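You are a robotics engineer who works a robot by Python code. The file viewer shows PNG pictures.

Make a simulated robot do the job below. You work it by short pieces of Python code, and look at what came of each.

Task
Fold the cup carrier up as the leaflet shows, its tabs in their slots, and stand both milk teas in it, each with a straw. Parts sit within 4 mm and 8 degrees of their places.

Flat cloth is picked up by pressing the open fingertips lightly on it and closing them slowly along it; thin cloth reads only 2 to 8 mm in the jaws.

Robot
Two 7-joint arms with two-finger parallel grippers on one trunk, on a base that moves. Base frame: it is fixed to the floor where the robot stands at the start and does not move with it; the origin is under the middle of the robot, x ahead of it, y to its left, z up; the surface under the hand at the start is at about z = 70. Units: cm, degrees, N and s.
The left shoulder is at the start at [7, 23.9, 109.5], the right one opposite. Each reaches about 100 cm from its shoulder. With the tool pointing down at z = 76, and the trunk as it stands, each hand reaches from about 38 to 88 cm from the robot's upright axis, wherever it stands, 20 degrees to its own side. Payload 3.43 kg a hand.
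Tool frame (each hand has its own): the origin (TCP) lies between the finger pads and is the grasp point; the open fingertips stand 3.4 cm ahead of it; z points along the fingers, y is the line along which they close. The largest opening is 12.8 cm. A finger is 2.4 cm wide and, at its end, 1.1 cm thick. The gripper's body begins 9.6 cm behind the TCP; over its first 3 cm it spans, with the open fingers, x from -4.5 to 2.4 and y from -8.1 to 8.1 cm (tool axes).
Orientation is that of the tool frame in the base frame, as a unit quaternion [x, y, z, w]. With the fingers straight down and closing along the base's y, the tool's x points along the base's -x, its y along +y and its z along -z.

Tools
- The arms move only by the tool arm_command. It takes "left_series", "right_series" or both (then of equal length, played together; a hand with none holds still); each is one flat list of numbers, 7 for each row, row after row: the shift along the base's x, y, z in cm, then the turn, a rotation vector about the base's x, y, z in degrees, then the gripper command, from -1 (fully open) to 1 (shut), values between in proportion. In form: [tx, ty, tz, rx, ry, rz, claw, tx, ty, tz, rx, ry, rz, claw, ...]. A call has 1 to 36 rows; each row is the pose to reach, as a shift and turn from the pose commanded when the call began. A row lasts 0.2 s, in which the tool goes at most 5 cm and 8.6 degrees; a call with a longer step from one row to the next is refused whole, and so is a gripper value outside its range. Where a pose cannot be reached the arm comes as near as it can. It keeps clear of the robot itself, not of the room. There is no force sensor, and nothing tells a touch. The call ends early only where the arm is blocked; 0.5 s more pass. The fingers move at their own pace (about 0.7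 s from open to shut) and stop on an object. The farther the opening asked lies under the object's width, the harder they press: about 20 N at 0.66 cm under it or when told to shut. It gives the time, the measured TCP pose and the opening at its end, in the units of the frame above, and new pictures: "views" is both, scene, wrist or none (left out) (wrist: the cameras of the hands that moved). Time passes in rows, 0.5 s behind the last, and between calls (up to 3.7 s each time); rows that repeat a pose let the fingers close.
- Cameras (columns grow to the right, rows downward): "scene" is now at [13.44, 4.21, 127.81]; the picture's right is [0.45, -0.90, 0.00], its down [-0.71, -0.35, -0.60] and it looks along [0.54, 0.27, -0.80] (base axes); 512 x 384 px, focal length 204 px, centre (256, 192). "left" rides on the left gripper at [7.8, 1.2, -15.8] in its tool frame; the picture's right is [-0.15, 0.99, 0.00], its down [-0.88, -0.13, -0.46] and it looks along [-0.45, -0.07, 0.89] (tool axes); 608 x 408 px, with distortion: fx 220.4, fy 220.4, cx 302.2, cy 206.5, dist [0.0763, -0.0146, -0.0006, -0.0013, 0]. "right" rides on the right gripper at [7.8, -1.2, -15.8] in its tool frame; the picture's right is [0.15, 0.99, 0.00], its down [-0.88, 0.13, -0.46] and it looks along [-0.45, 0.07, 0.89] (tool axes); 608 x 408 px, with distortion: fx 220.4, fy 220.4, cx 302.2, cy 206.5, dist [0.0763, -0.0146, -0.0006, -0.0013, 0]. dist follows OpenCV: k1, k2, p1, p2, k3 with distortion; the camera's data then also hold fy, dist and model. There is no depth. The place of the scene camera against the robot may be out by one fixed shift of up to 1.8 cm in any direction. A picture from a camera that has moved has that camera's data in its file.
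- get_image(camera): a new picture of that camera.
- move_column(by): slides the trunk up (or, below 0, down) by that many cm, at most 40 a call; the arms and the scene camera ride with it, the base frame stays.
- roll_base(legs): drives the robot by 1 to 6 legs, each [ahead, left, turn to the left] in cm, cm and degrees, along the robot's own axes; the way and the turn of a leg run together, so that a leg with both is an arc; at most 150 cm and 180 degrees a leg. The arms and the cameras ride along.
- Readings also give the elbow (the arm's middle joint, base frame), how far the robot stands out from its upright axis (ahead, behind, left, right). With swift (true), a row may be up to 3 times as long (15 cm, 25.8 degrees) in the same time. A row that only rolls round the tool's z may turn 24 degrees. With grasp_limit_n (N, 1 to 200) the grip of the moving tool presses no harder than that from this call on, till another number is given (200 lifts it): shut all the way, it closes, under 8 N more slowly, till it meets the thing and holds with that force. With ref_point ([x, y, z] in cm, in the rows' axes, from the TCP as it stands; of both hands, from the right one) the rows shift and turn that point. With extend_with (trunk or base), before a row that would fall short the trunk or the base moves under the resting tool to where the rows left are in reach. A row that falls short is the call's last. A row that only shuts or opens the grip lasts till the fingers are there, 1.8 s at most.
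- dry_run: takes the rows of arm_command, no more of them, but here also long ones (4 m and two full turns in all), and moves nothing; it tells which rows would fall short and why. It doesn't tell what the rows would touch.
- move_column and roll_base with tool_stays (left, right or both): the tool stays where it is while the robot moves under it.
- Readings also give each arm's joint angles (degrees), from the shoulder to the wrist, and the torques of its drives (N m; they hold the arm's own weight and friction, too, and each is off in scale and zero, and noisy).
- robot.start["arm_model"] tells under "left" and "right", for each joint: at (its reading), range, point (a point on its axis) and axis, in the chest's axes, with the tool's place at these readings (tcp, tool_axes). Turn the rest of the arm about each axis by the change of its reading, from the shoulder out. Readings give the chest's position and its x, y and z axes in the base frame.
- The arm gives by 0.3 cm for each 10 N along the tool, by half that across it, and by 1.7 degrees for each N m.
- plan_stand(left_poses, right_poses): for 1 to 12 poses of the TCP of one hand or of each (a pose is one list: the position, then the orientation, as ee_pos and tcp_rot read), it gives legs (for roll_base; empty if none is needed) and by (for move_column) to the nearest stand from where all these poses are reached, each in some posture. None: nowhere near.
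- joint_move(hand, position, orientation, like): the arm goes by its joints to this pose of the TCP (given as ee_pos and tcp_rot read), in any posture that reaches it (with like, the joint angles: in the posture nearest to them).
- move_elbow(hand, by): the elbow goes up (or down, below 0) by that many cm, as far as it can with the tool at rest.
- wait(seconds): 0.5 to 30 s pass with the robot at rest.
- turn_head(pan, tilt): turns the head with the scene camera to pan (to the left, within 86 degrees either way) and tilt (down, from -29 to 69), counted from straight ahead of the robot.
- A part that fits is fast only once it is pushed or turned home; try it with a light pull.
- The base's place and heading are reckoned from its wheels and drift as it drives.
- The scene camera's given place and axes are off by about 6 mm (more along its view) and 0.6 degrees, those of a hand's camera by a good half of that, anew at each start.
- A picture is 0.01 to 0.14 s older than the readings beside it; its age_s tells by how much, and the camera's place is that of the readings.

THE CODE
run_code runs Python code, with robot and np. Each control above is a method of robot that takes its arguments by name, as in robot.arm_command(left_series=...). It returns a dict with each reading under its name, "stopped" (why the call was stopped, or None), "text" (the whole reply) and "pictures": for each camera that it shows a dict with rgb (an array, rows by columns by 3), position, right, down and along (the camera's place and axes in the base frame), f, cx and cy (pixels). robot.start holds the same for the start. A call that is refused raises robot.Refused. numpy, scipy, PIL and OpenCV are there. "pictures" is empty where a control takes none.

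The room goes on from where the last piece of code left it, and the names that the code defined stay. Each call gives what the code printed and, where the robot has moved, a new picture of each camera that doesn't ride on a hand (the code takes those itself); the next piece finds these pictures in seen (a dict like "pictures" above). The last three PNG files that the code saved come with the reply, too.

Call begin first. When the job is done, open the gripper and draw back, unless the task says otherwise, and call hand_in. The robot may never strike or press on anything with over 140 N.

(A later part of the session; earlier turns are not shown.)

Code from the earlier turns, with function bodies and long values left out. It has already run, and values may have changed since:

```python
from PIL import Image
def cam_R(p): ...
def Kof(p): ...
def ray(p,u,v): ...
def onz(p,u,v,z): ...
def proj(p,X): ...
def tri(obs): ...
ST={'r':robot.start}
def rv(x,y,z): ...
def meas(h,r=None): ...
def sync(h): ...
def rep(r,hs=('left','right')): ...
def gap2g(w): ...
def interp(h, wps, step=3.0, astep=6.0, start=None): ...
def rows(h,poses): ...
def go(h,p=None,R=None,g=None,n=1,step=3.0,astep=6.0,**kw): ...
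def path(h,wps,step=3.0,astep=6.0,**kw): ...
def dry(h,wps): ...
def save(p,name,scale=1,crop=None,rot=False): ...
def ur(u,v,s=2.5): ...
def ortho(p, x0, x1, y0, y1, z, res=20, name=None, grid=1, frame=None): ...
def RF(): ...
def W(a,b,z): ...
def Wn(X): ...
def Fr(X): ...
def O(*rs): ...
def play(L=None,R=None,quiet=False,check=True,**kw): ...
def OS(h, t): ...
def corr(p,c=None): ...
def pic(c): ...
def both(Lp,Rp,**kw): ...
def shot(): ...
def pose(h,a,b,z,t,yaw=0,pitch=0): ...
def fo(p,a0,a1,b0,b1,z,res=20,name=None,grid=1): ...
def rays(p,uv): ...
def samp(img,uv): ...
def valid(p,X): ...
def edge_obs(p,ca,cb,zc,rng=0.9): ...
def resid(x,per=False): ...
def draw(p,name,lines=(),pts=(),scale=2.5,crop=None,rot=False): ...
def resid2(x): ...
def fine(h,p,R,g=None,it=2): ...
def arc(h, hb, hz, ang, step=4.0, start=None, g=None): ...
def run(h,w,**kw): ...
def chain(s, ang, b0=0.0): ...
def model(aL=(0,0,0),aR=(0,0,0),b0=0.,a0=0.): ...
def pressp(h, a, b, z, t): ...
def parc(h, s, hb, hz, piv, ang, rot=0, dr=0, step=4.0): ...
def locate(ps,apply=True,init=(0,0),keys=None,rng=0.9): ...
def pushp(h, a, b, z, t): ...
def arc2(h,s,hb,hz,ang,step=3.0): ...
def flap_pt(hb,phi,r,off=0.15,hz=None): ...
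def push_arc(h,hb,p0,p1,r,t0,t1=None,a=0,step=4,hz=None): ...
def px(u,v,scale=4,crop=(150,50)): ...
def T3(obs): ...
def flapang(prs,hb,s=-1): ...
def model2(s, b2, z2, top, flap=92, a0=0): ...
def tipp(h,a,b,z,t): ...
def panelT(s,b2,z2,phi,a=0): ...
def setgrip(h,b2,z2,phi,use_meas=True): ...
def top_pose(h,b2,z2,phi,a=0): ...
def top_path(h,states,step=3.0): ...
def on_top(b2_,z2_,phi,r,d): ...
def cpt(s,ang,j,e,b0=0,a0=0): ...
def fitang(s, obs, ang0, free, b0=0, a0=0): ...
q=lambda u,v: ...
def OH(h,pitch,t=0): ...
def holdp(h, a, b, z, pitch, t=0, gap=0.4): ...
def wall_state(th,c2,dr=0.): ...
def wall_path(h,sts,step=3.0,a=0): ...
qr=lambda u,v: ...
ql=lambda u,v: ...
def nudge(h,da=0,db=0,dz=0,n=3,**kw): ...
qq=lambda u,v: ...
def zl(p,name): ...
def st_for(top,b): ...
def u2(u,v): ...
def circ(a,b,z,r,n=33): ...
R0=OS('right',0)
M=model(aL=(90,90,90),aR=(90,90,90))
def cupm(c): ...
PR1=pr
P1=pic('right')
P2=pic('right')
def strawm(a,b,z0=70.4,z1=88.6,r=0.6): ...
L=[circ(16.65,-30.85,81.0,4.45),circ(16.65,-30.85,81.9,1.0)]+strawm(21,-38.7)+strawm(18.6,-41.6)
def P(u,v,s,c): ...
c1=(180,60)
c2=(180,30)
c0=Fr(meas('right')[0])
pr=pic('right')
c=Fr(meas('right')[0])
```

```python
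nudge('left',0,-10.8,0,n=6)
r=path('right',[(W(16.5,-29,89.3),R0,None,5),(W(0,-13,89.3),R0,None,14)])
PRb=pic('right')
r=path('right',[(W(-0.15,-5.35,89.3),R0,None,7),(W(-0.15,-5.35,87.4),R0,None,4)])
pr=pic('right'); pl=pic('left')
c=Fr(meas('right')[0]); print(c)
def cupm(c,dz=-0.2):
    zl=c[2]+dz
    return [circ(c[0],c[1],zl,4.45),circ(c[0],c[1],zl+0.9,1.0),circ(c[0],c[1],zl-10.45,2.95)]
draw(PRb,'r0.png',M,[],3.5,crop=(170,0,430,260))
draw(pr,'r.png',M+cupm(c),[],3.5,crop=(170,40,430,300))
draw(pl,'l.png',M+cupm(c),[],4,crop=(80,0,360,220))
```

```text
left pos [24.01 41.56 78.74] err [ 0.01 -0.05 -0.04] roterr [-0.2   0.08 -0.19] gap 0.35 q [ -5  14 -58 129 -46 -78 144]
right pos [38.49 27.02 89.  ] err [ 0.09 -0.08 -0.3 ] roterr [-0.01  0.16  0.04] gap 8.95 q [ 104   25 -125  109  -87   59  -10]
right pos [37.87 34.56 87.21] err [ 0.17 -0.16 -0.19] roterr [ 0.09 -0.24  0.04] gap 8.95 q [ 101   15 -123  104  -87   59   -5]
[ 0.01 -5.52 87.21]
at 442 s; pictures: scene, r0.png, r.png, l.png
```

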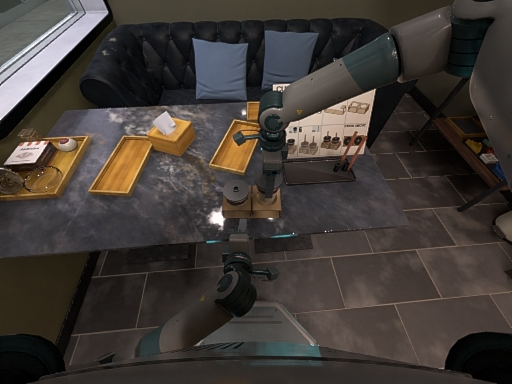

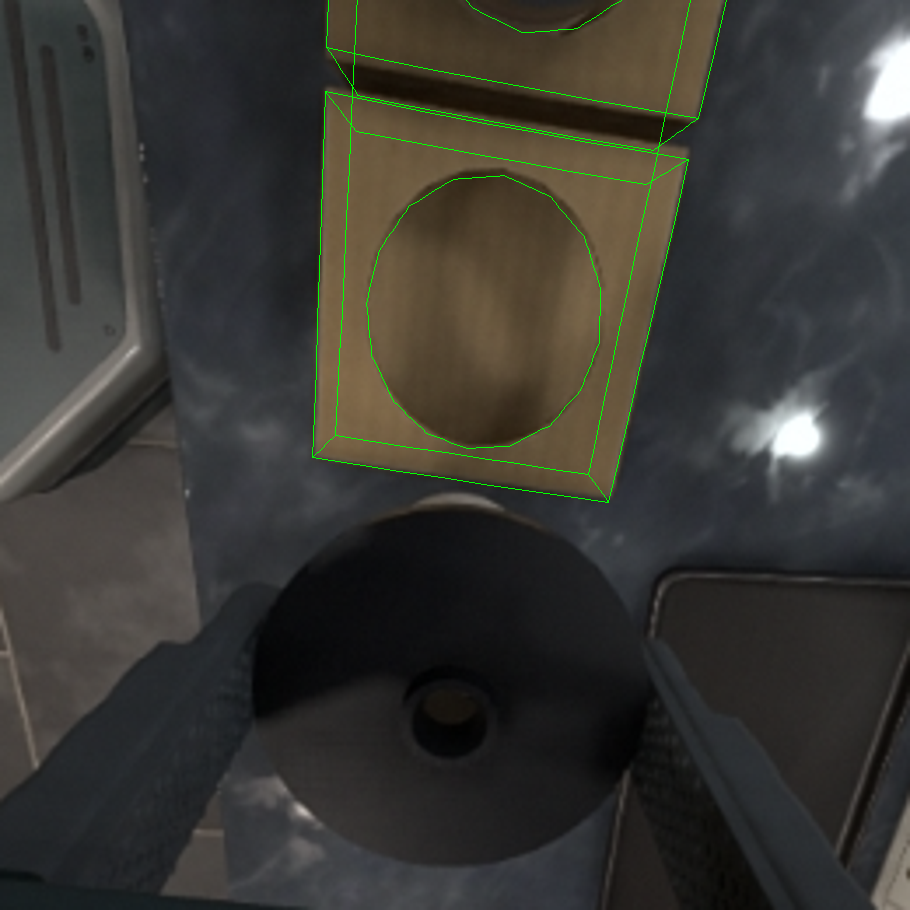

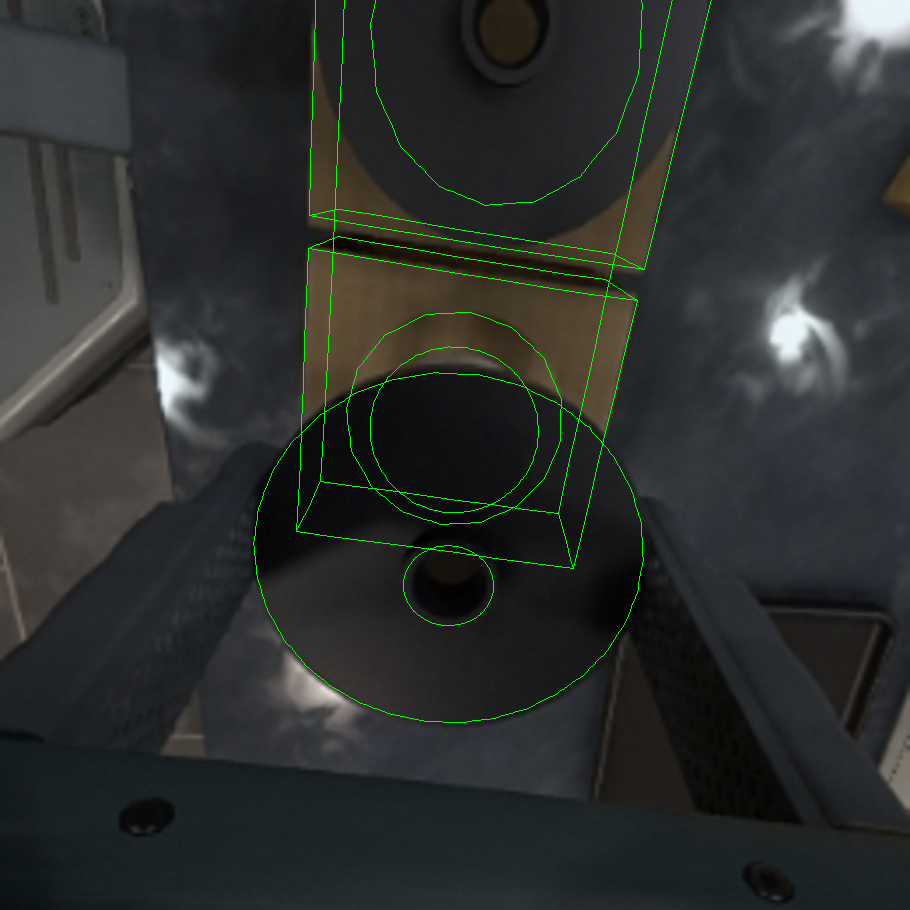

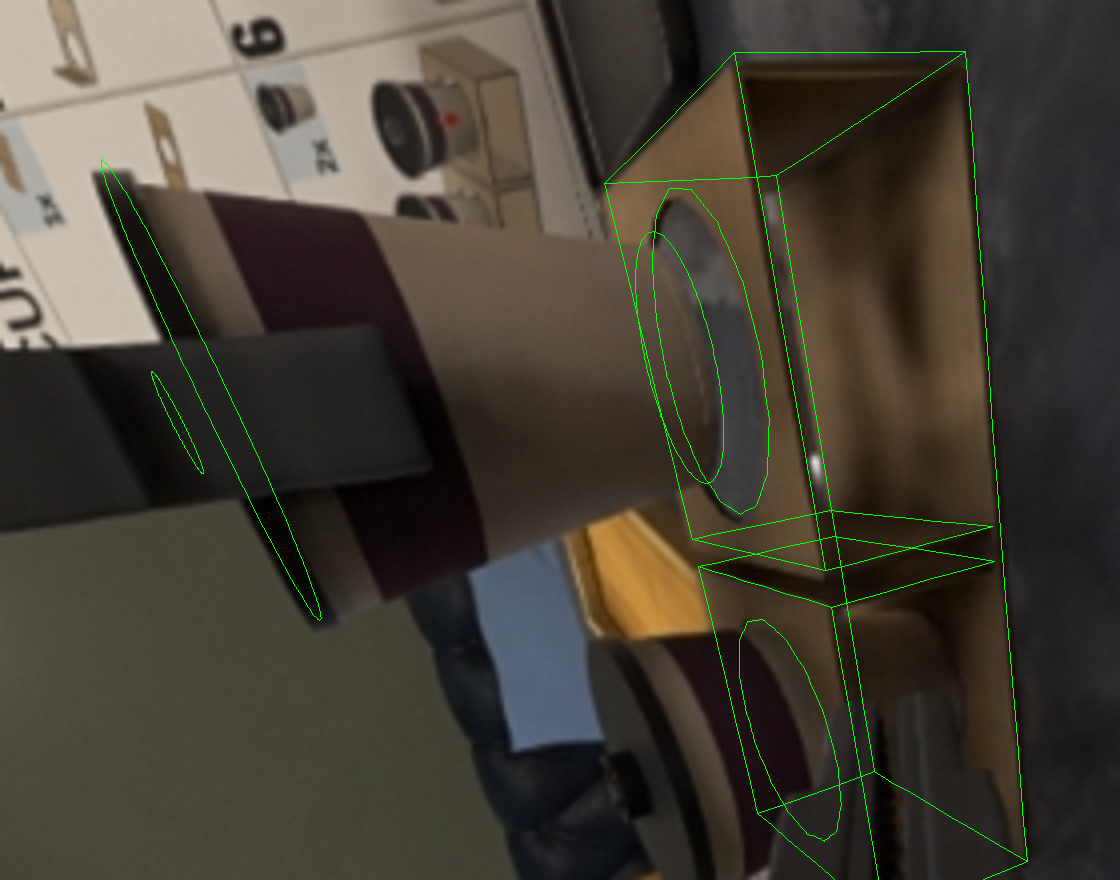

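```python
r=path('right',[(W(-0.2,-5.38,82.2),R0,None,10)])
pr=pic('right'); pl=pic('left')
c=Fr(meas('right')[0]); print(c)
draw(pr,'r.png',M+cupm(np.array([0,-5.46,c[2]]))[:2],[],3.5,crop=(170,40,430,300))
save(pl,'l.png',4,crop=(80,0,360,220))
```

```text
right pos [37.88 34.73 81.95] err [ 0.23  0.04 -0.25] roterr [ 0.1  -0.4   0.04] gap 8.95 q [  96   14 -125  101  -91   56   -4]
[ 0.03 -5.35 81.95]
at 444 s; pictures: scene, r.png, l.png
```

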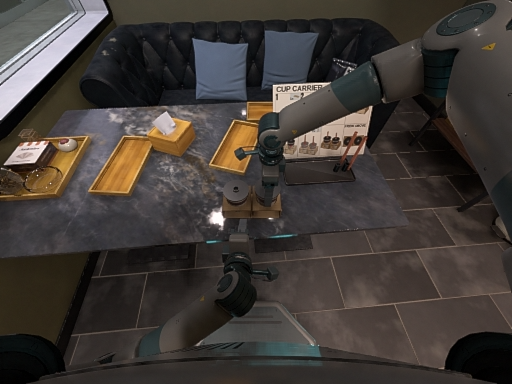

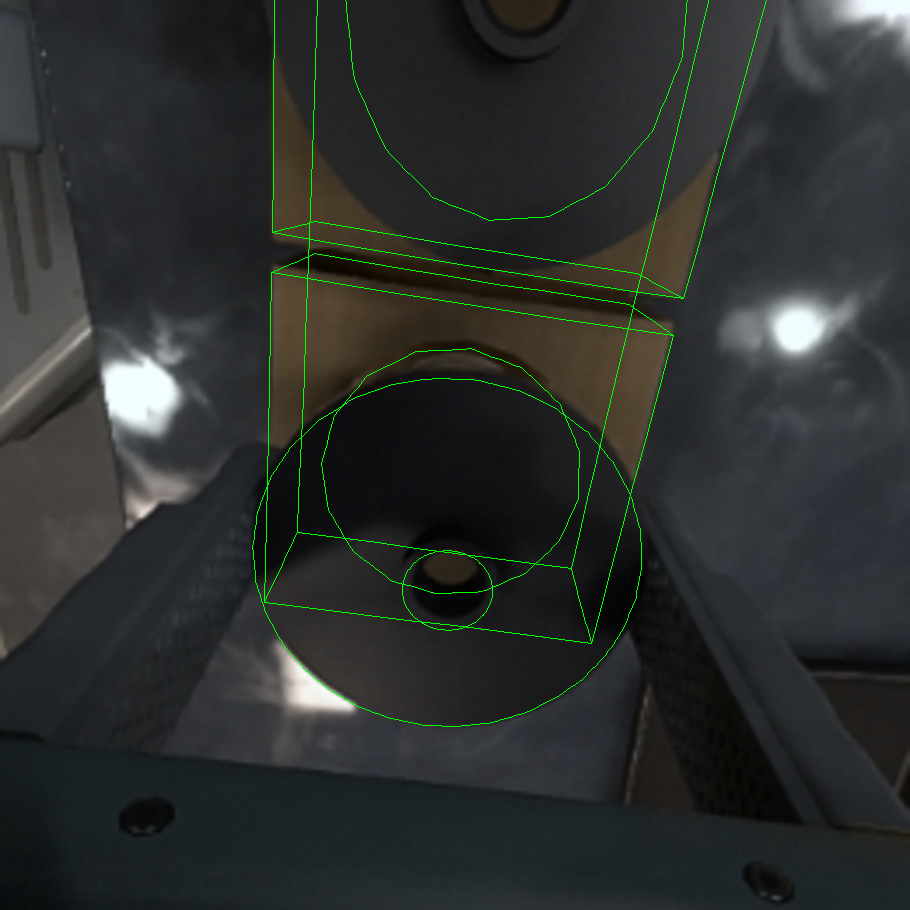

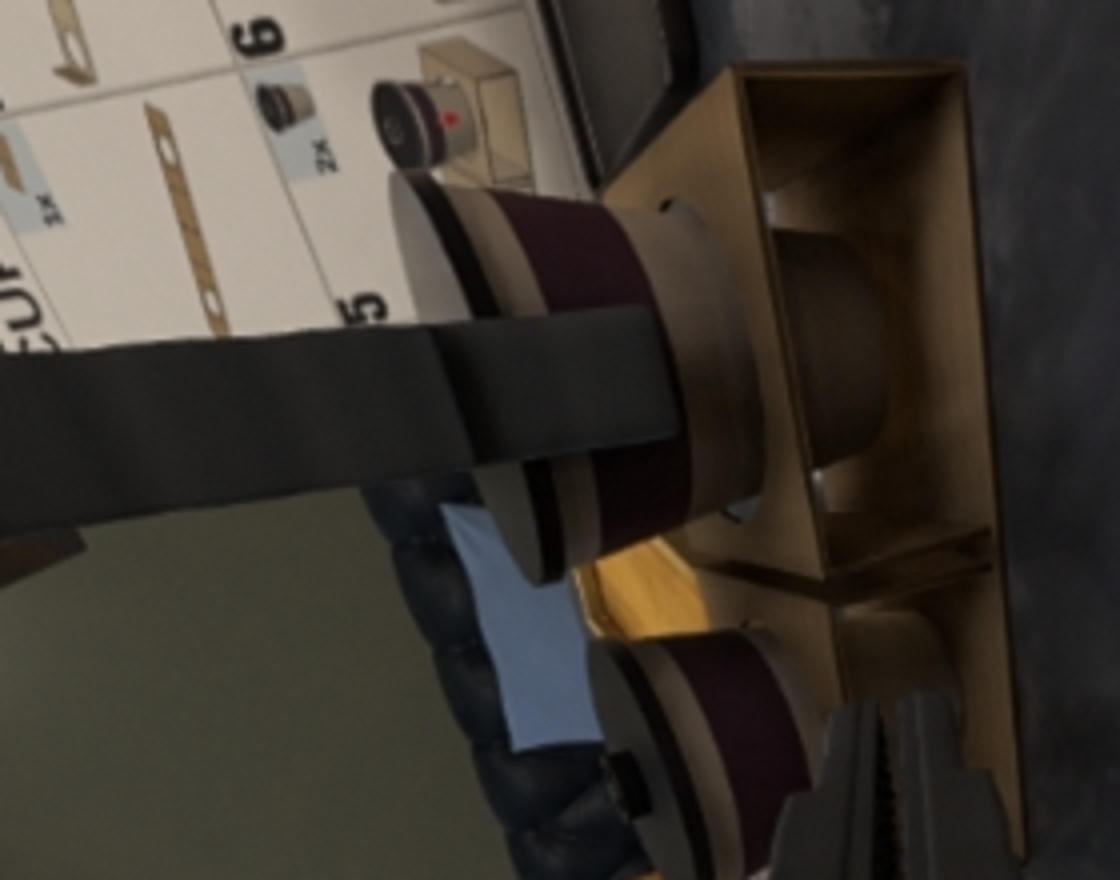

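```python
r=go('right',W(-0.2,-5.25,81.5),R0,None,n=4); print(r['right_joint torques'],Fr(meas('right')[0]))
for z in (81.15,80.9,80.65):
    r=go('right',W(-0.2,-5.25,z),R0,None,n=2); print(r['right_joint torques'],Fr(meas('right')[0]))
pl=pic('left')
save(pl,'l.png',4,crop=(80,0,360,220))
```

```text
right pos [37.93 34.73 81.22] err [ 0.29 -0.09 -0.28] roterr [ 0.1  -0.4   0.04] gap 8.95 q [  95   14 -126  101  -92   55   -3]
[31.89, 1.36, 11.56, -1.27, 0.08, -0.16, -0.23] [ 0.08 -5.36 81.22]
right pos [37.85 34.77 80.79] err [ 0.21 -0.05 -0.36] roterr [ 0.09 -0.24  0.04] gap 8.95 q [  95   14 -126  100  -92   55   -3]
[32.7, -0.03, 11.7, -1.65, 0.13, -0.12, -0.29] [ 0.   -5.31 80.79]
right pos [37.8  34.75 80.94] err [ 0.16 -0.07  0.04] roterr [ 0.17 -0.16  0.04] gap 8.95 q [  94   14 -126  100  -92   55   -3]
[29.21, 0.13, 9.98, -1.17, 0.18, 0.18, -0.29] [-0.05 -5.33 80.94]
right pos [37.82 34.77 80.93] err [ 0.18 -0.05  0.28] roterr [ 0.08 -0.08  0.04] gap 8.95 q [  94   14 -126  100  -92   55   -4]
[26.44, 0.48, 8.75, -1.62, 0.21, -0.12, -0.34] [-0.03 -5.31 80.93]
at 448 s; pictures: scene, l.png
```

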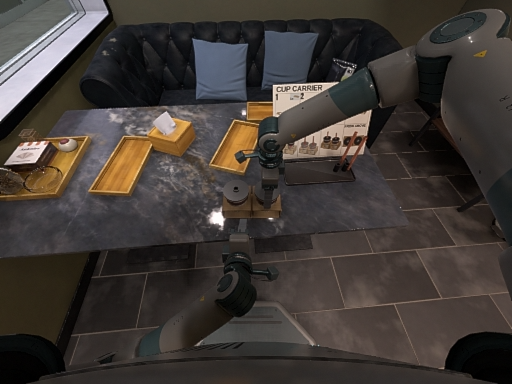

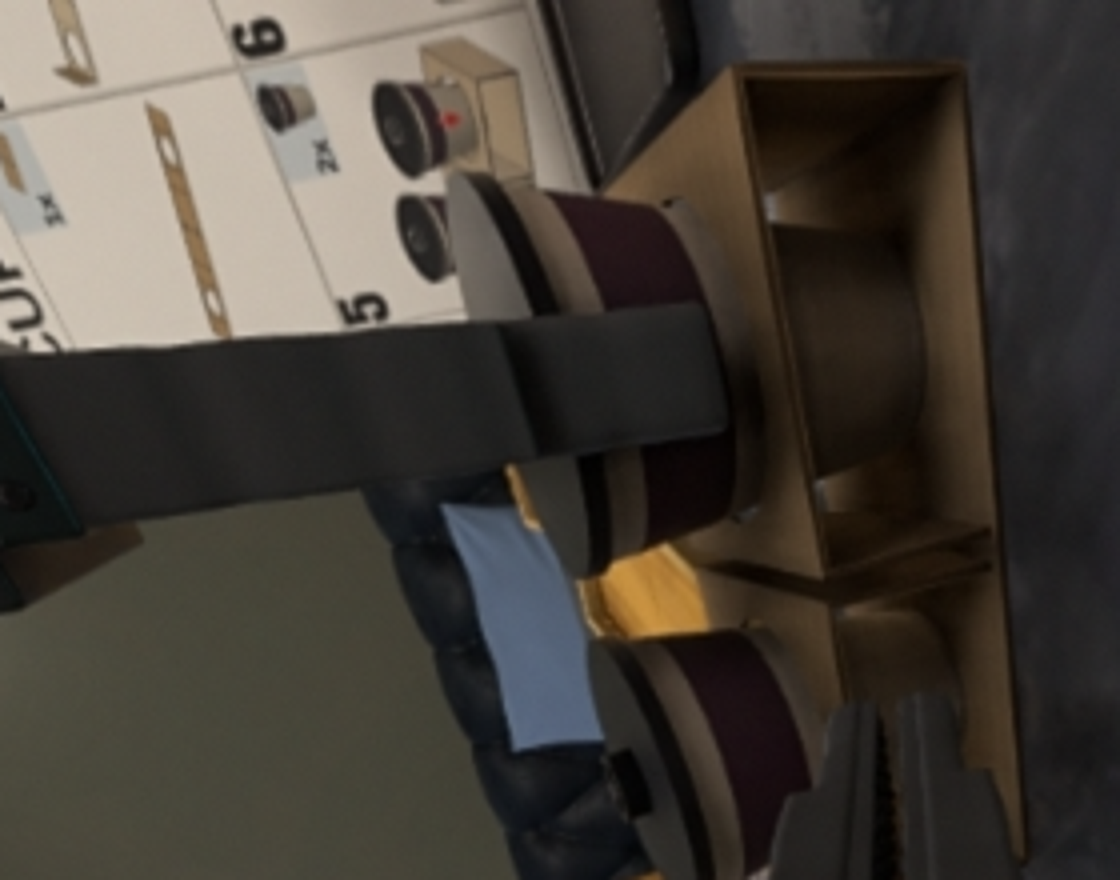

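```python
go('right',W(-0.2,-5.25,80.95),R0,None,n=2)
go('right',None,None,gap2g(11.3),n=5)
r=path('right',[(W(-0.2,-5.25,88.5),R0,None,6),(W(-0.1,-13.0,88.5),R0,None,5)])
pr=pic('right'); pl=pic('left')
draw(pr,'r.png',M+cupm(np.array([0,-5.46,80.9]))[:2],[],3.5,crop=(170,0,430,260))
save(pr,'r2.png',3.5,crop=(170,0,430,260))
save(pl,'l.png',4,crop=(80,0,360,220))
PR2=pr; PL2=pl
```

```text
right pos [37.83 34.78 80.93] err [ 0.19 -0.04 -0.02] roterr [ 0.08 -0.08  0.04] gap 8.95 q [  94   14 -126  100  -92   55   -4]
right pos [37.76 34.84 80.79] err [ 0.12  0.02 -0.16] roterr [ 0.09 -0.24  0.04] gap 11.33 q [  94   14 -126  100  -92   55   -4]
right pos [38.47 27.06 88.37] err [ 0.17 -0.03 -0.13] roterr [ 0.17 -0.16  0.04] gap 11.33 q [ 103   25 -125  110  -88   58  -10]
at 453 s; pictures: scene, r.png, r2.png, l.png
```

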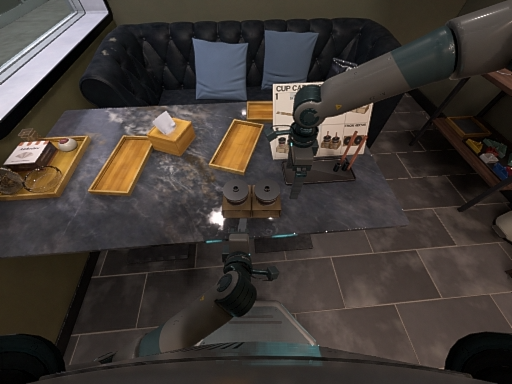

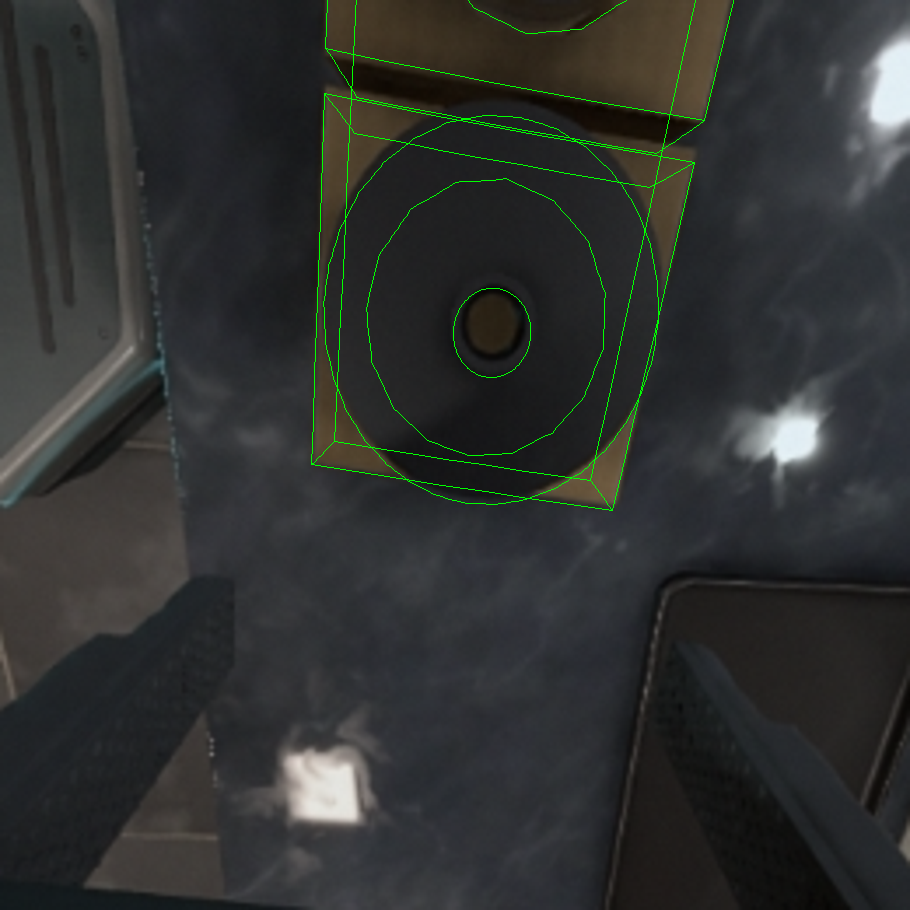

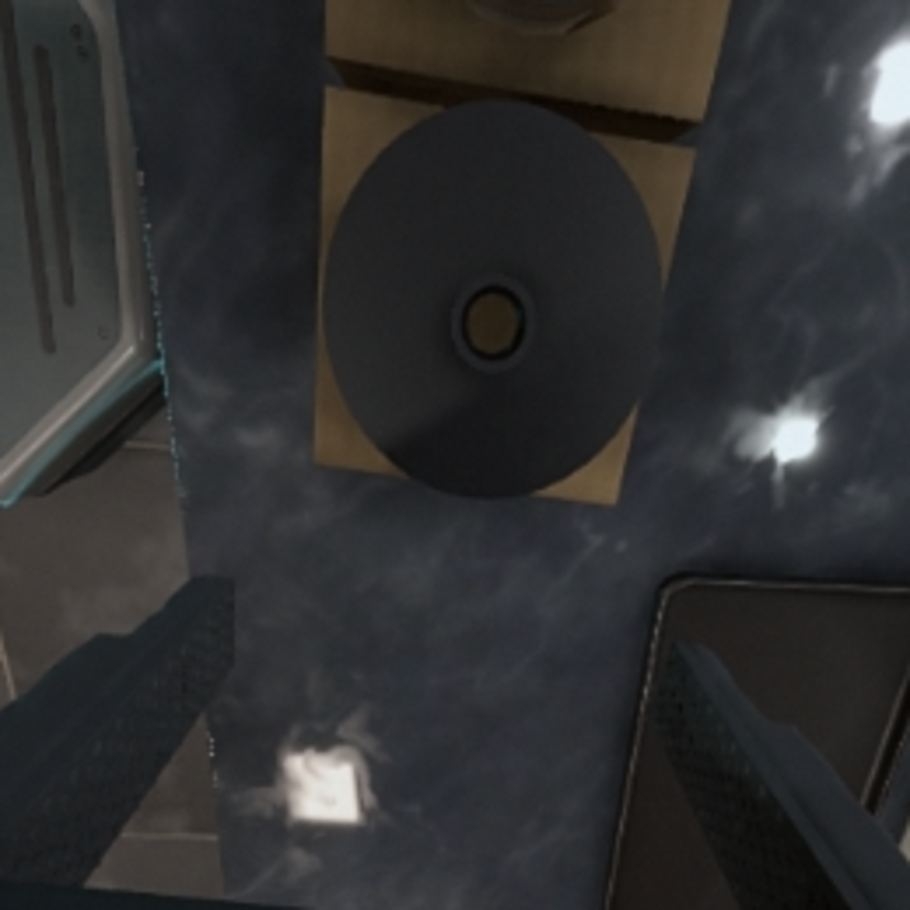

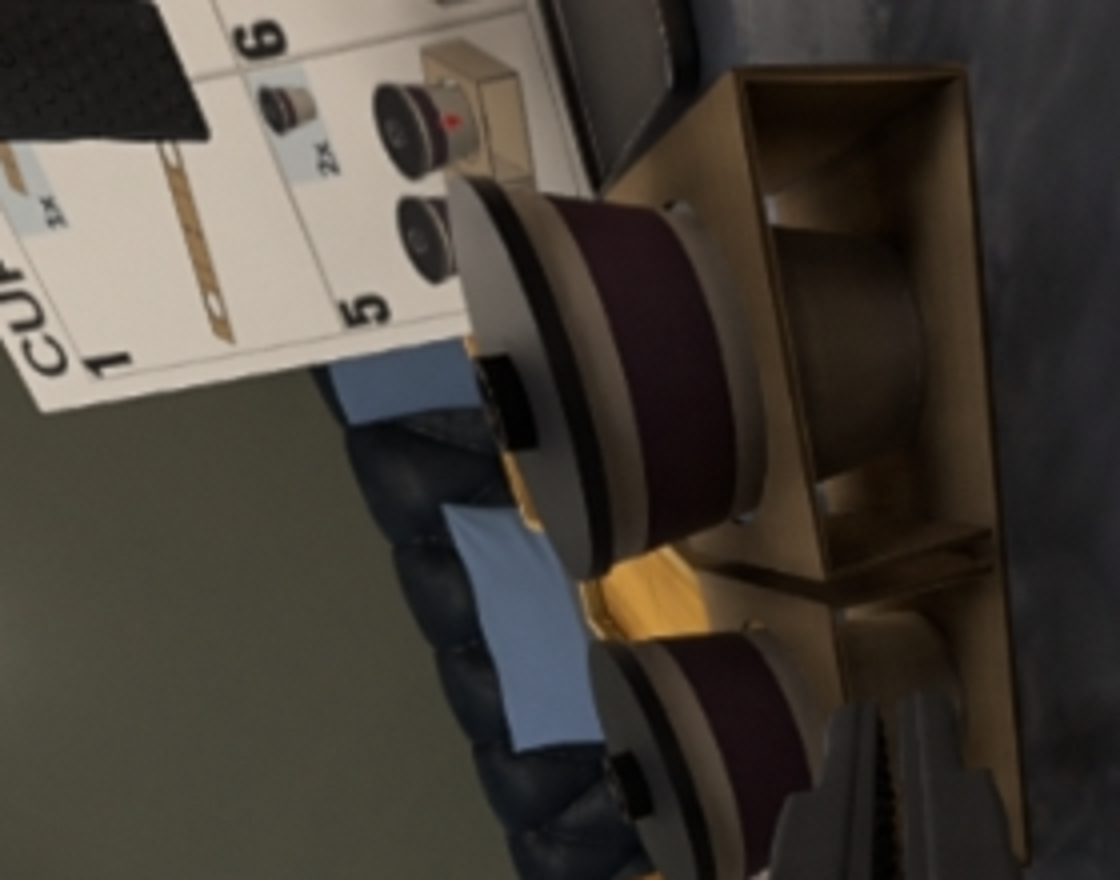

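```python
print('spout1',Fr(onz(PR1,*P(486,338,3.5,(170,0)),81.7)),'spout2',Fr(onz(PR2,*P(494,323,3.5,(170,0)),81.7)))
RA=rv(0,0,-25)*R0
print(np.round(RF().inv().apply(RA.apply([[1,0,0],[0,1,0]])),2))
r=path('right',[(W(2,-15,97),R0,gap2g(4),4),(W(20.75,-38.5,97),RA,gap2g(4),12),(W(20.75,-38.5,93.6),RA,gap2g(4),4)])
pr=pic('right'); c=Fr(meas('right')[0]); print(c)
def tcpm(h='right'):
    p,R=meas(h); g=ST['r'][h+'_finger_gap']/2
    L=[[p+R.apply([sx*1.2,sy*g,z]) for sx,z in ((-1,-2),(-1,3.4),(1,3.4),(1,-2))] for sy in (1,-1)]
    return L
draw(pr,'r.png',strawm(21.02,-38.6,z1=88.8)[:2]+strawm(18.62,-41.4,z1=88.8)[:2]+tcpm(),[W(c[0],c[1],88.8)],5,crop=(210,90,400,280))
PA1=pr
```

```text
spout1 [-0.04  5.53 81.7 ] spout2 [ 0.01 -5.21 81.7 ]
[[ 0.42  0.91  0.  ]
 [ 0.91 -0.42  0.  ]]
right pos [61.11  2.92 93.29] err [ 0.19 -0.23 -0.31] roterr [0.   0.   0.13] gap 4.01 q [  99   34 -122   60  -70   72  -45]
[ 20.93 -38.74  93.29]
at 457 s; pictures: scene, r.png
```

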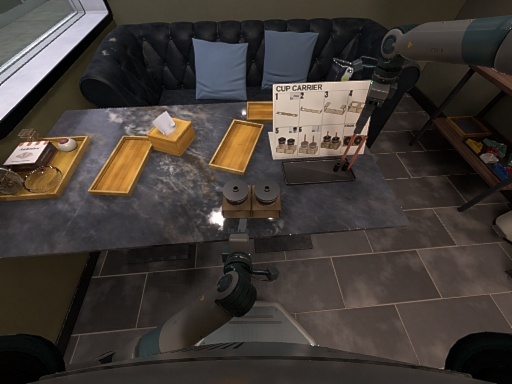

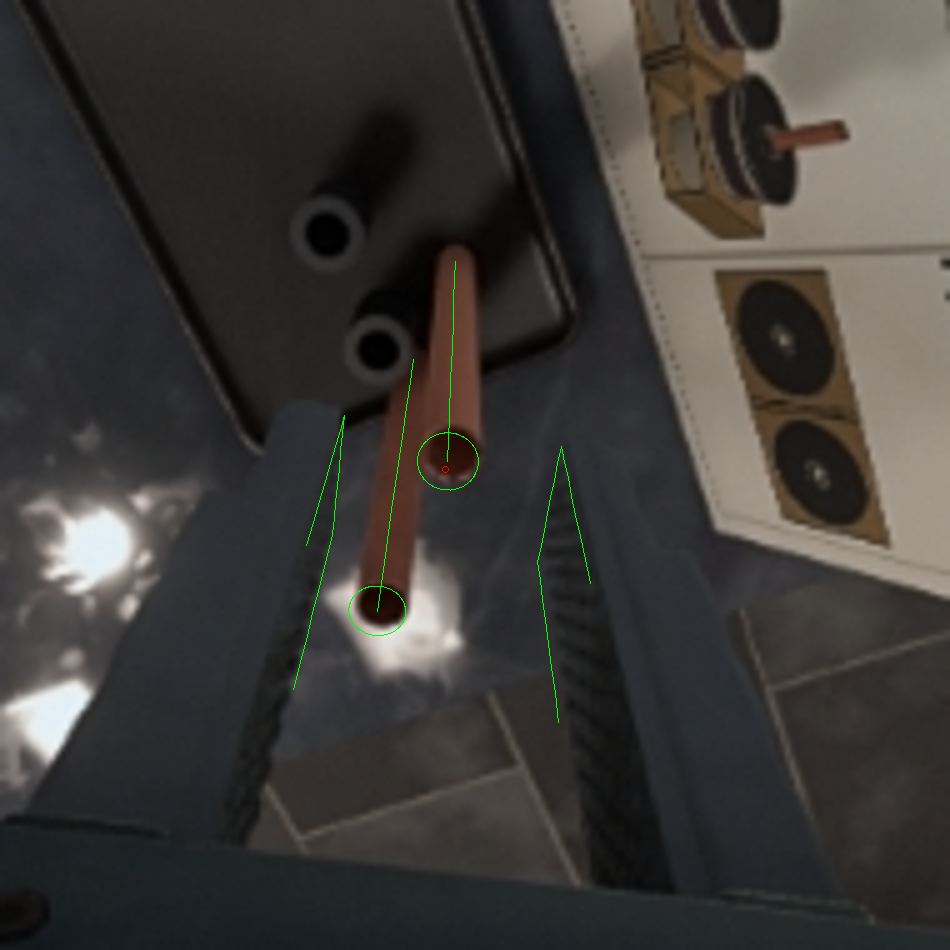

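```python
print(Fr(onz(pr,*P(450,454,5,(210,90)),88.8)))
r=path('right',[(W(20.85,-38.27,93.6),RA,None,2),(W(20.85,-38.27,87.3),RA,gap2g(3.4),8)])
pr=pic('right'); c=Fr(meas('right')[0]); print(c)
draw(pr,'r.png',strawm(c[0],c[1],z1=88.8)[:2]+tcpm(),[],5,crop=(210,110,400,300))
PA2=pr
```

```text
[ 21.11 -38.45  88.8 ]
right pos [61.16  3.25 87.28] err [ 0.16 -0.13 -0.02] roterr [0.19 0.13 0.29] gap 3.47 q [  93   33 -121   57  -71   68  -46]
[ 21.   -38.42  87.28]
at 460 s; pictures: scene, r.png
```

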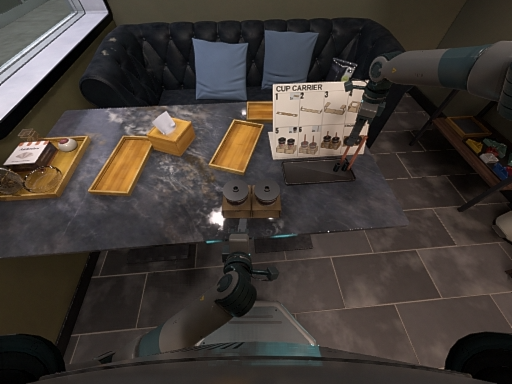

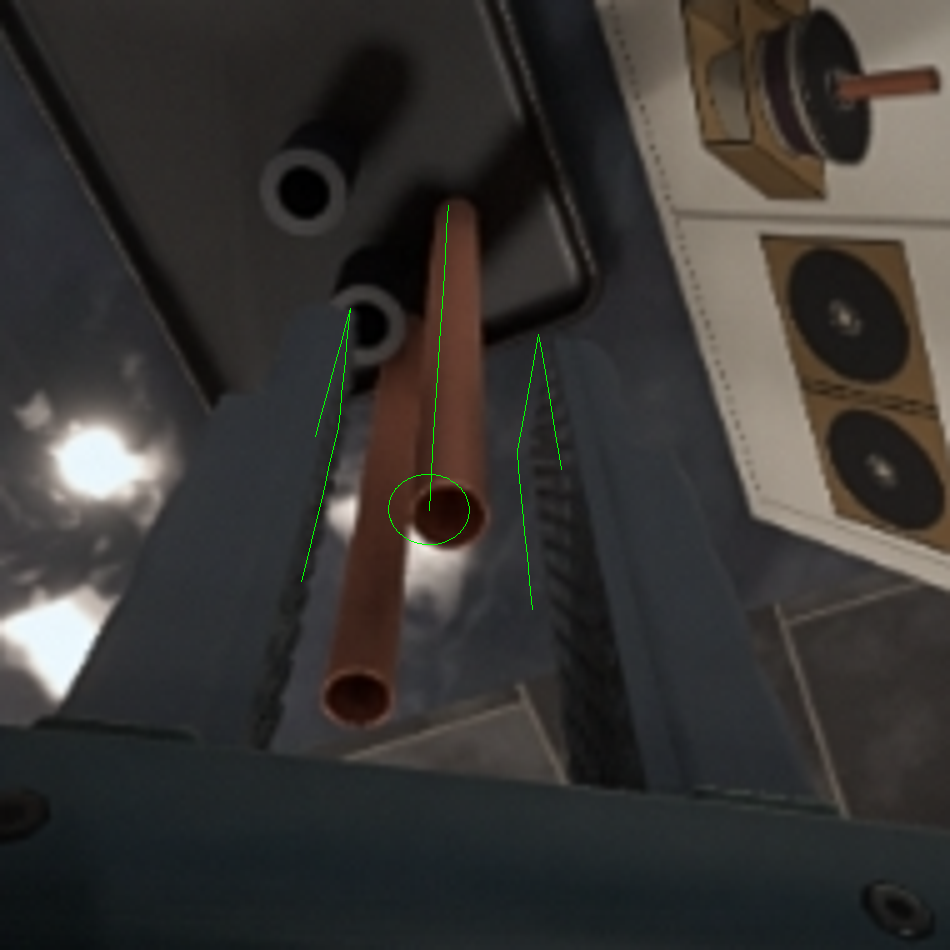

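```python
nudge('right',0.18,-0.08,0)
go('right',None,None,gap2g(2.3),n=4,grasp_limit_n=5)
pr=pic('right'); c=Fr(meas('right')[0]); print(c)
draw(pr,'r.png',strawm(c[0],c[1],z1=88.8,r=0.55)[:2]+tcpm(),[],5,crop=(210,110,400,300))
```

```text
right pos [61.21  3.13 87.11] err [ 0.03 -0.19 -0.19] roterr [0.19 0.13 0.29] gap 3.47 q [  93   33 -121   56  -70   68  -46]
right pos [61.25  3.13 87.14] err [ 0.07 -0.19 -0.16] roterr [ 0.13 -0.19  0.29] gap 2.35 q [  94   33 -122   56  -70   67  -46]
[ 21.08 -38.54  87.14]
at 462 s; pictures: scene, r.png
```

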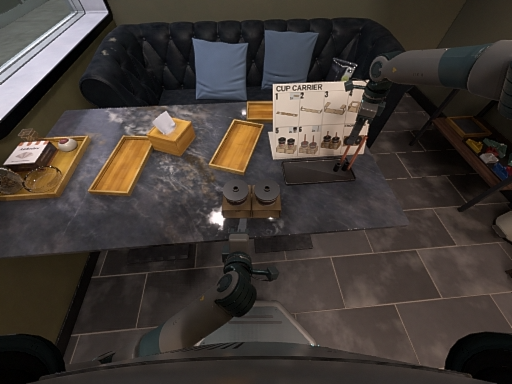

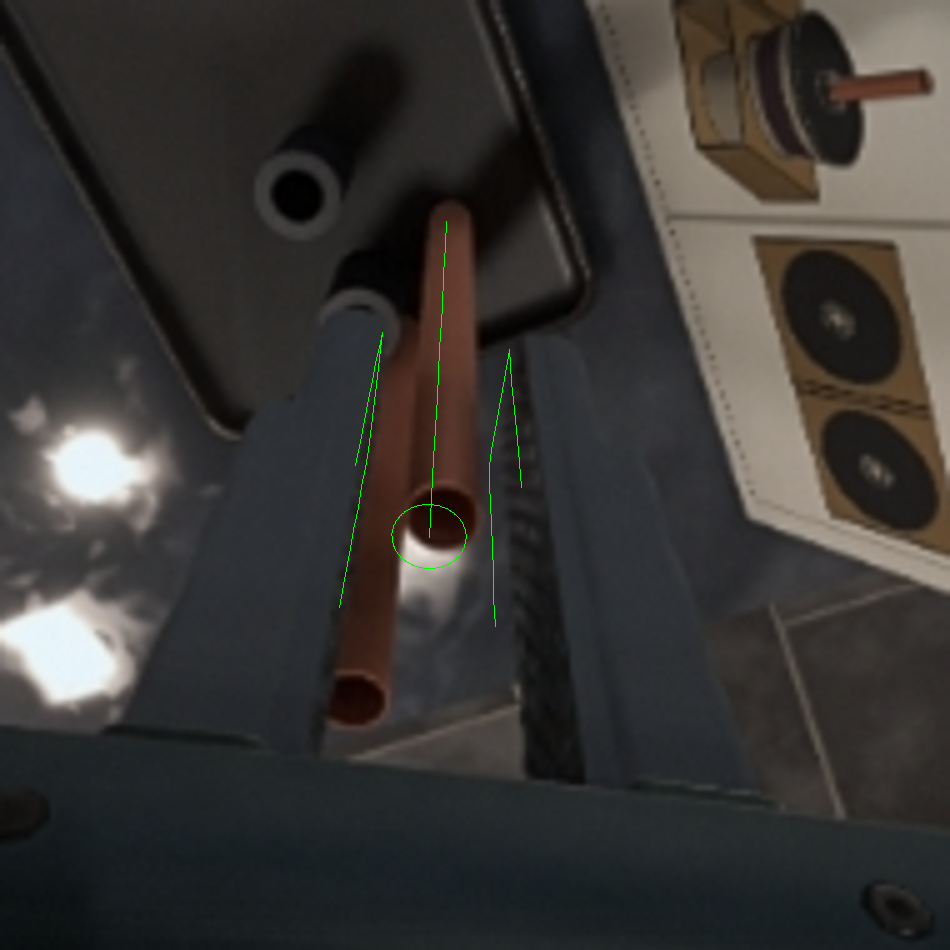

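```python
nudge('right',0.1,-0.04,0)
go('right',None,None,gap2g(1.6),n=4,grasp_limit_n=5)
go('right',None,None,gap2g(0.4),n=8,grasp_limit_n=5)
pr=pic('right'); c=Fr(meas('right')[0]); print(c); zgA=c[2]
save(pr,'r0.png',5,crop=(210,110,400,300))
nudge('right',0,0,2,n=4)
pr=pic('right')
save(pr,'r.png',5,crop=(210,110,400,300))
```

```text
right pos [61.38  3.09 87.2 ] err [ 0.09 -0.2  -0.1 ] roterr [ 0.13 -0.19  0.29] gap 2.35 q [  94   33 -122   56  -70   67  -46]
right pos [61.46  3.15 87.04] err [ 0.17 -0.14 -0.26] roterr [0.41 0.01 0.22] gap 1.83 q [  93   32 -121   56  -70   68  -46]
right pos [61.41  3.1  87.04] err [ 0.12 -0.19 -0.26] roterr [ 0.04 -0.25  0.22] gap 1.13 q [  94   33 -122   56  -70   67  -46]
[ 21.24 -38.58  87.04]
right pos [61.45  3.02 89.06] err [ 0.16 -0.27 -0.24] roterr [ 0.04 -0.25  0.22] gap 1.13 q [  95   33 -121   57  -70   69  -46]
at 468 s; pictures: scene, r0.png, r.png
```

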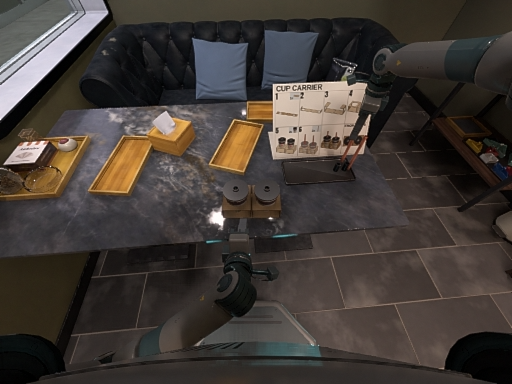

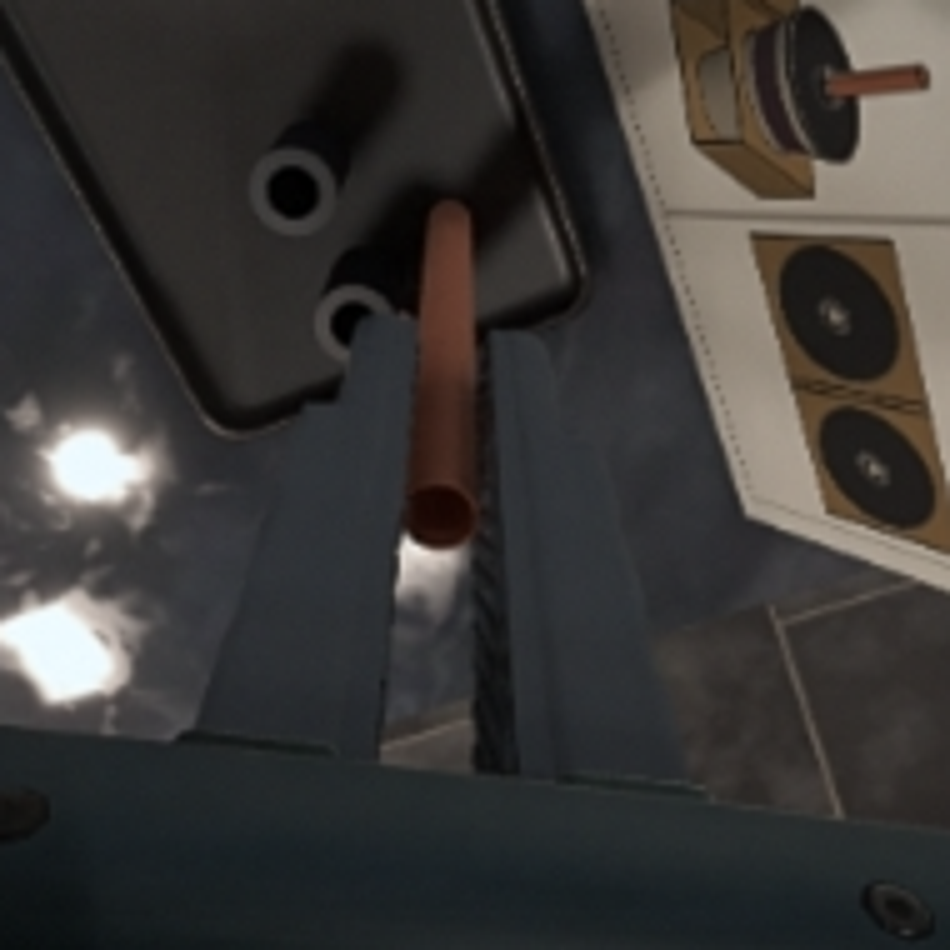

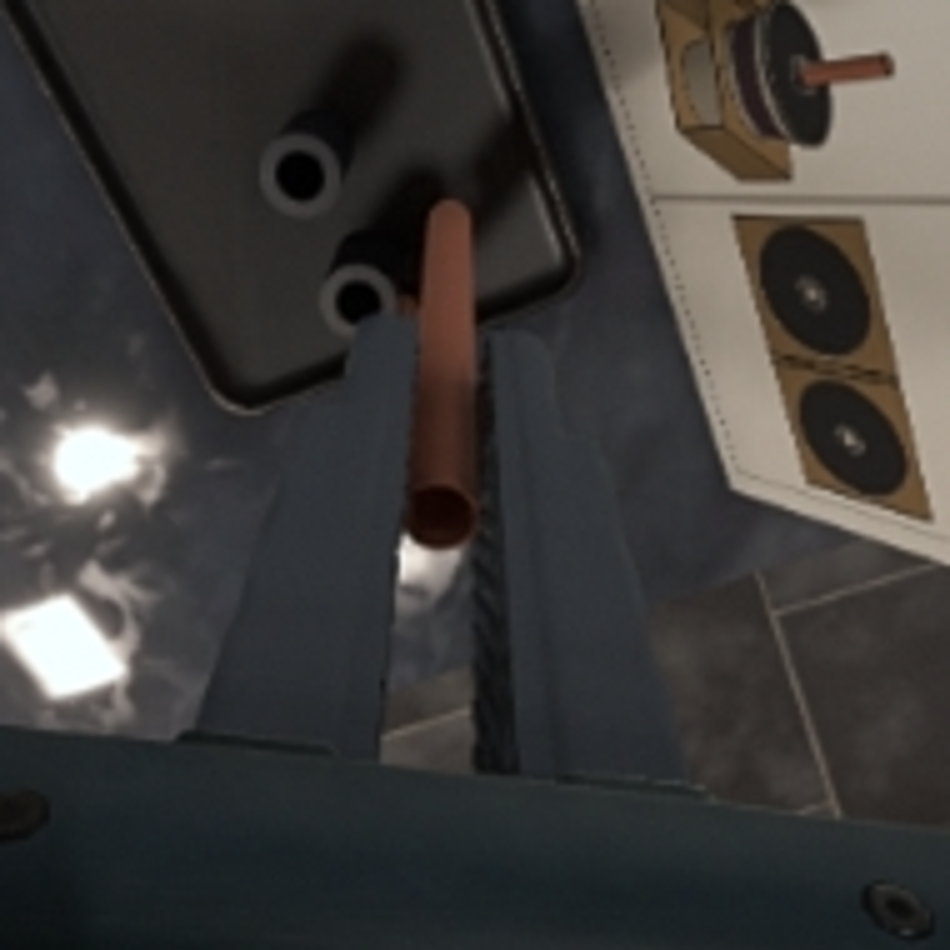

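```python
r=path('right',[(W(21.3,-37.8,94),RA,None,5),(W(21.3,-36.5,101.5),RA,None,5)])
r=path('right',[(W(10,-20,101.5),R0,None,10),(W(-0.3,5.65,101.5),R0,None,12)])
nudge('left',0,10.8,0,n=6)
r=path('right',[(W(-0.3,5.65,99.4),R0,None,4)])
pr=pic('right'); pl=pic('left'); c=Fr(meas('right')[0]); print(c)
sp1=[circ(-0.04,5.5,81.7,1.0)]
draw(pr,'r.png',sp1,[],8,crop=(250,110,350,230))
draw(pl,'l.png',sp1+[[W(c[0],c[1],c[2]),W(c[0],c[1],c[2]-16.7)]],[],6,crop=(80,30,260,190))
```

```text
right pos [ 61.34   5.09 101.49] err [ 0.02 -0.09 -0.01] roterr [ 0.04 -0.25  0.22] gap 1.13 q [ 106   33 -120   60  -68   78  -43]
right pos [ 36.88  45.45 101.18] err [ 0.11 -0.23 -0.32] roterr [ 0.17 -0.16 -0.21] gap 1.13 q [ 112    4 -114   96  -69   67   -7]
left pos [23.12 52.35 78.69] err [-0.11 -0.03 -0.09] roterr [-0.38  0.03 -0.2 ] gap 0.35 q [ -8  30 -51 136 -38 -74 149]
right pos [36.88 45.66 99.32] err [ 0.11 -0.02 -0.08] roterr [ 0.17 -0.16 -0.21] gap 1.13 q [ 110    4 -115   96  -71   66   -6]
[-0.19  5.62 99.32]
at 480 s; pictures: scene, r.png, l.png
```

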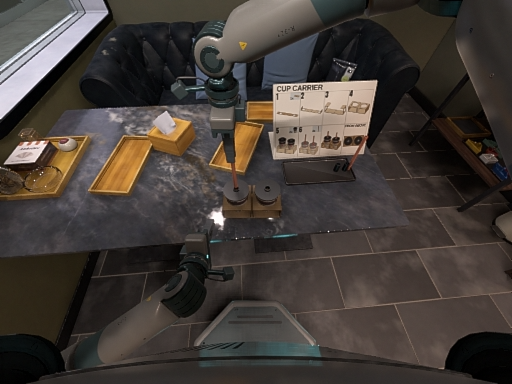

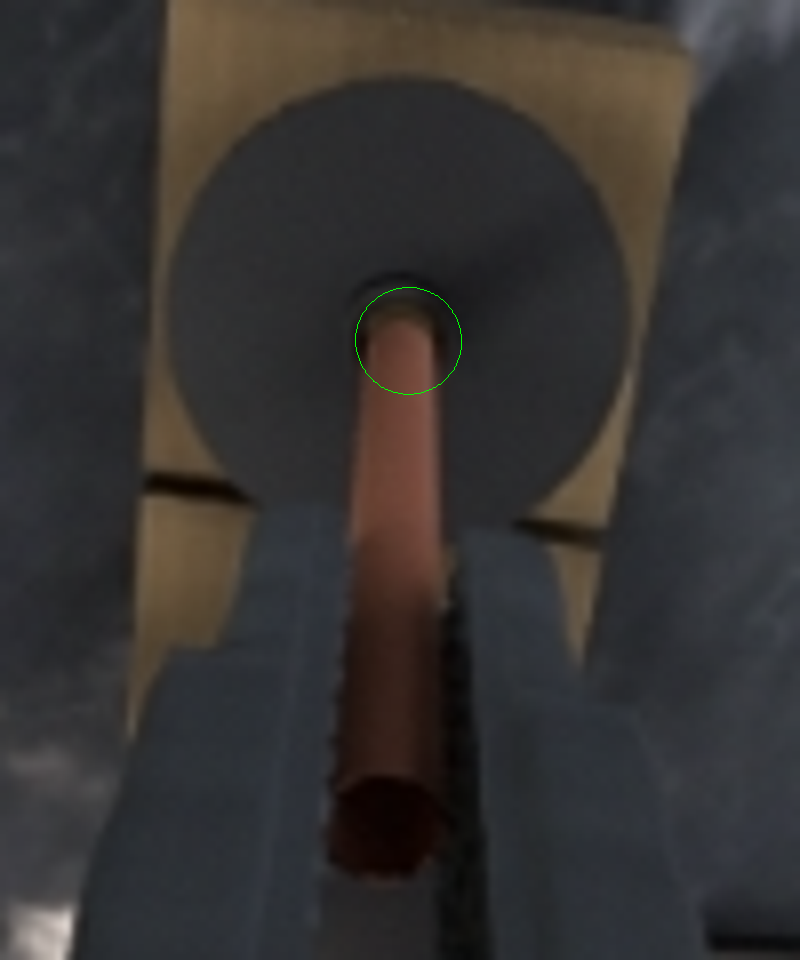

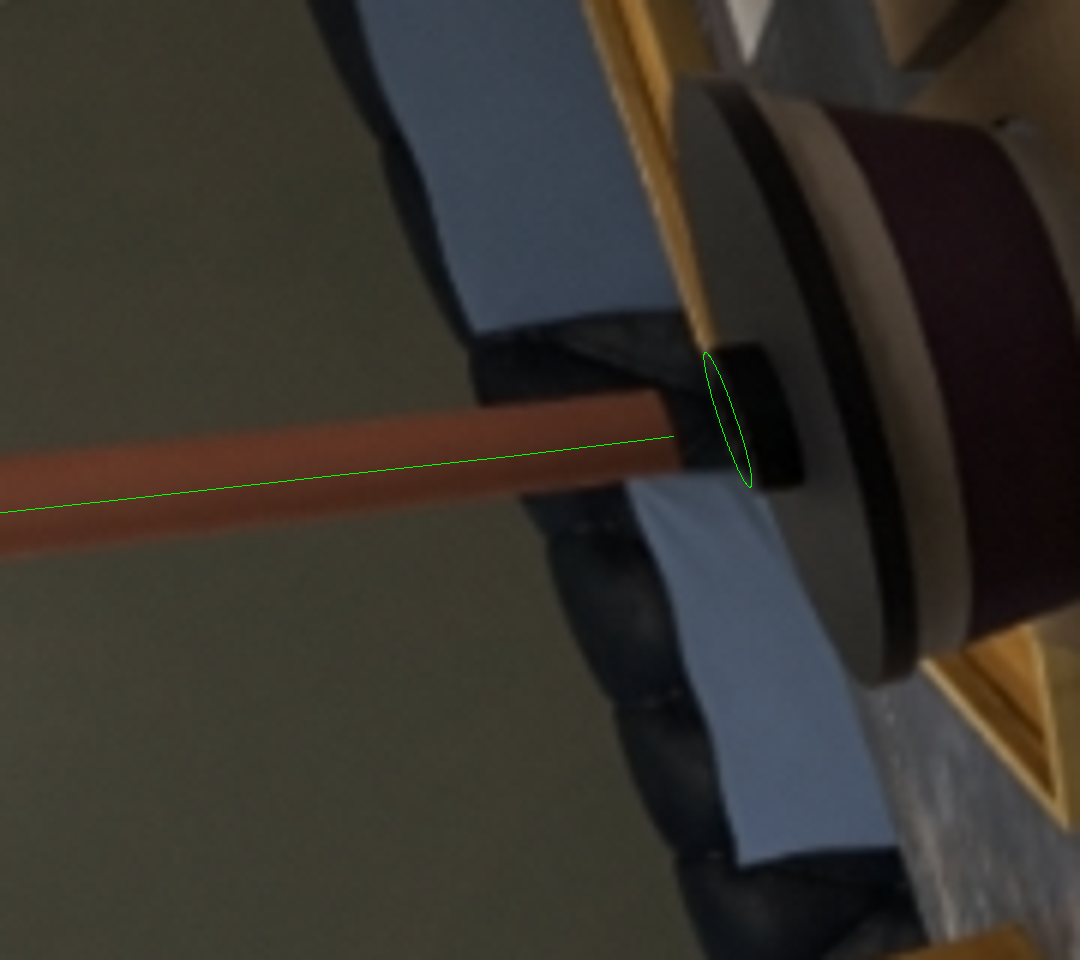

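```python
r=path('right',[(W(-0.3,5.62,98.75),R0,None,3)])
pr=pic('right'); pl=pic('left'); print(Fr(meas('right')[0]))
a=draw(pr,None,[],[],8,crop=(270,120,330,180)); b=draw(pl,None,[],[],8,crop=(170,70,230,130))
def side(ims,name):
    w=sum(i.width for i in ims); h=max(i.height for i in ims); o=Image.new('RGB',(w,h)); x=0
    for i in ims: o.paste(i,(x,0)); x+=i.width
    o.save(name)
from PIL import ImageEnhance
br=lambda im,k=2.0: ImageEnhance.Brightness(im).enhance(k)
side([br(a),br(b)],'r.png')
```

```text
right pos [37.02 45.64 98.52] err [ 0.25 -0.01 -0.23] roterr [ 0.17 -0.16 -0.21] gap 1.13 q [ 110    4 -116   96  -71   65   -6]
[-0.05  5.59 98.52]
at 481 s; pictures: scene, r.png
```

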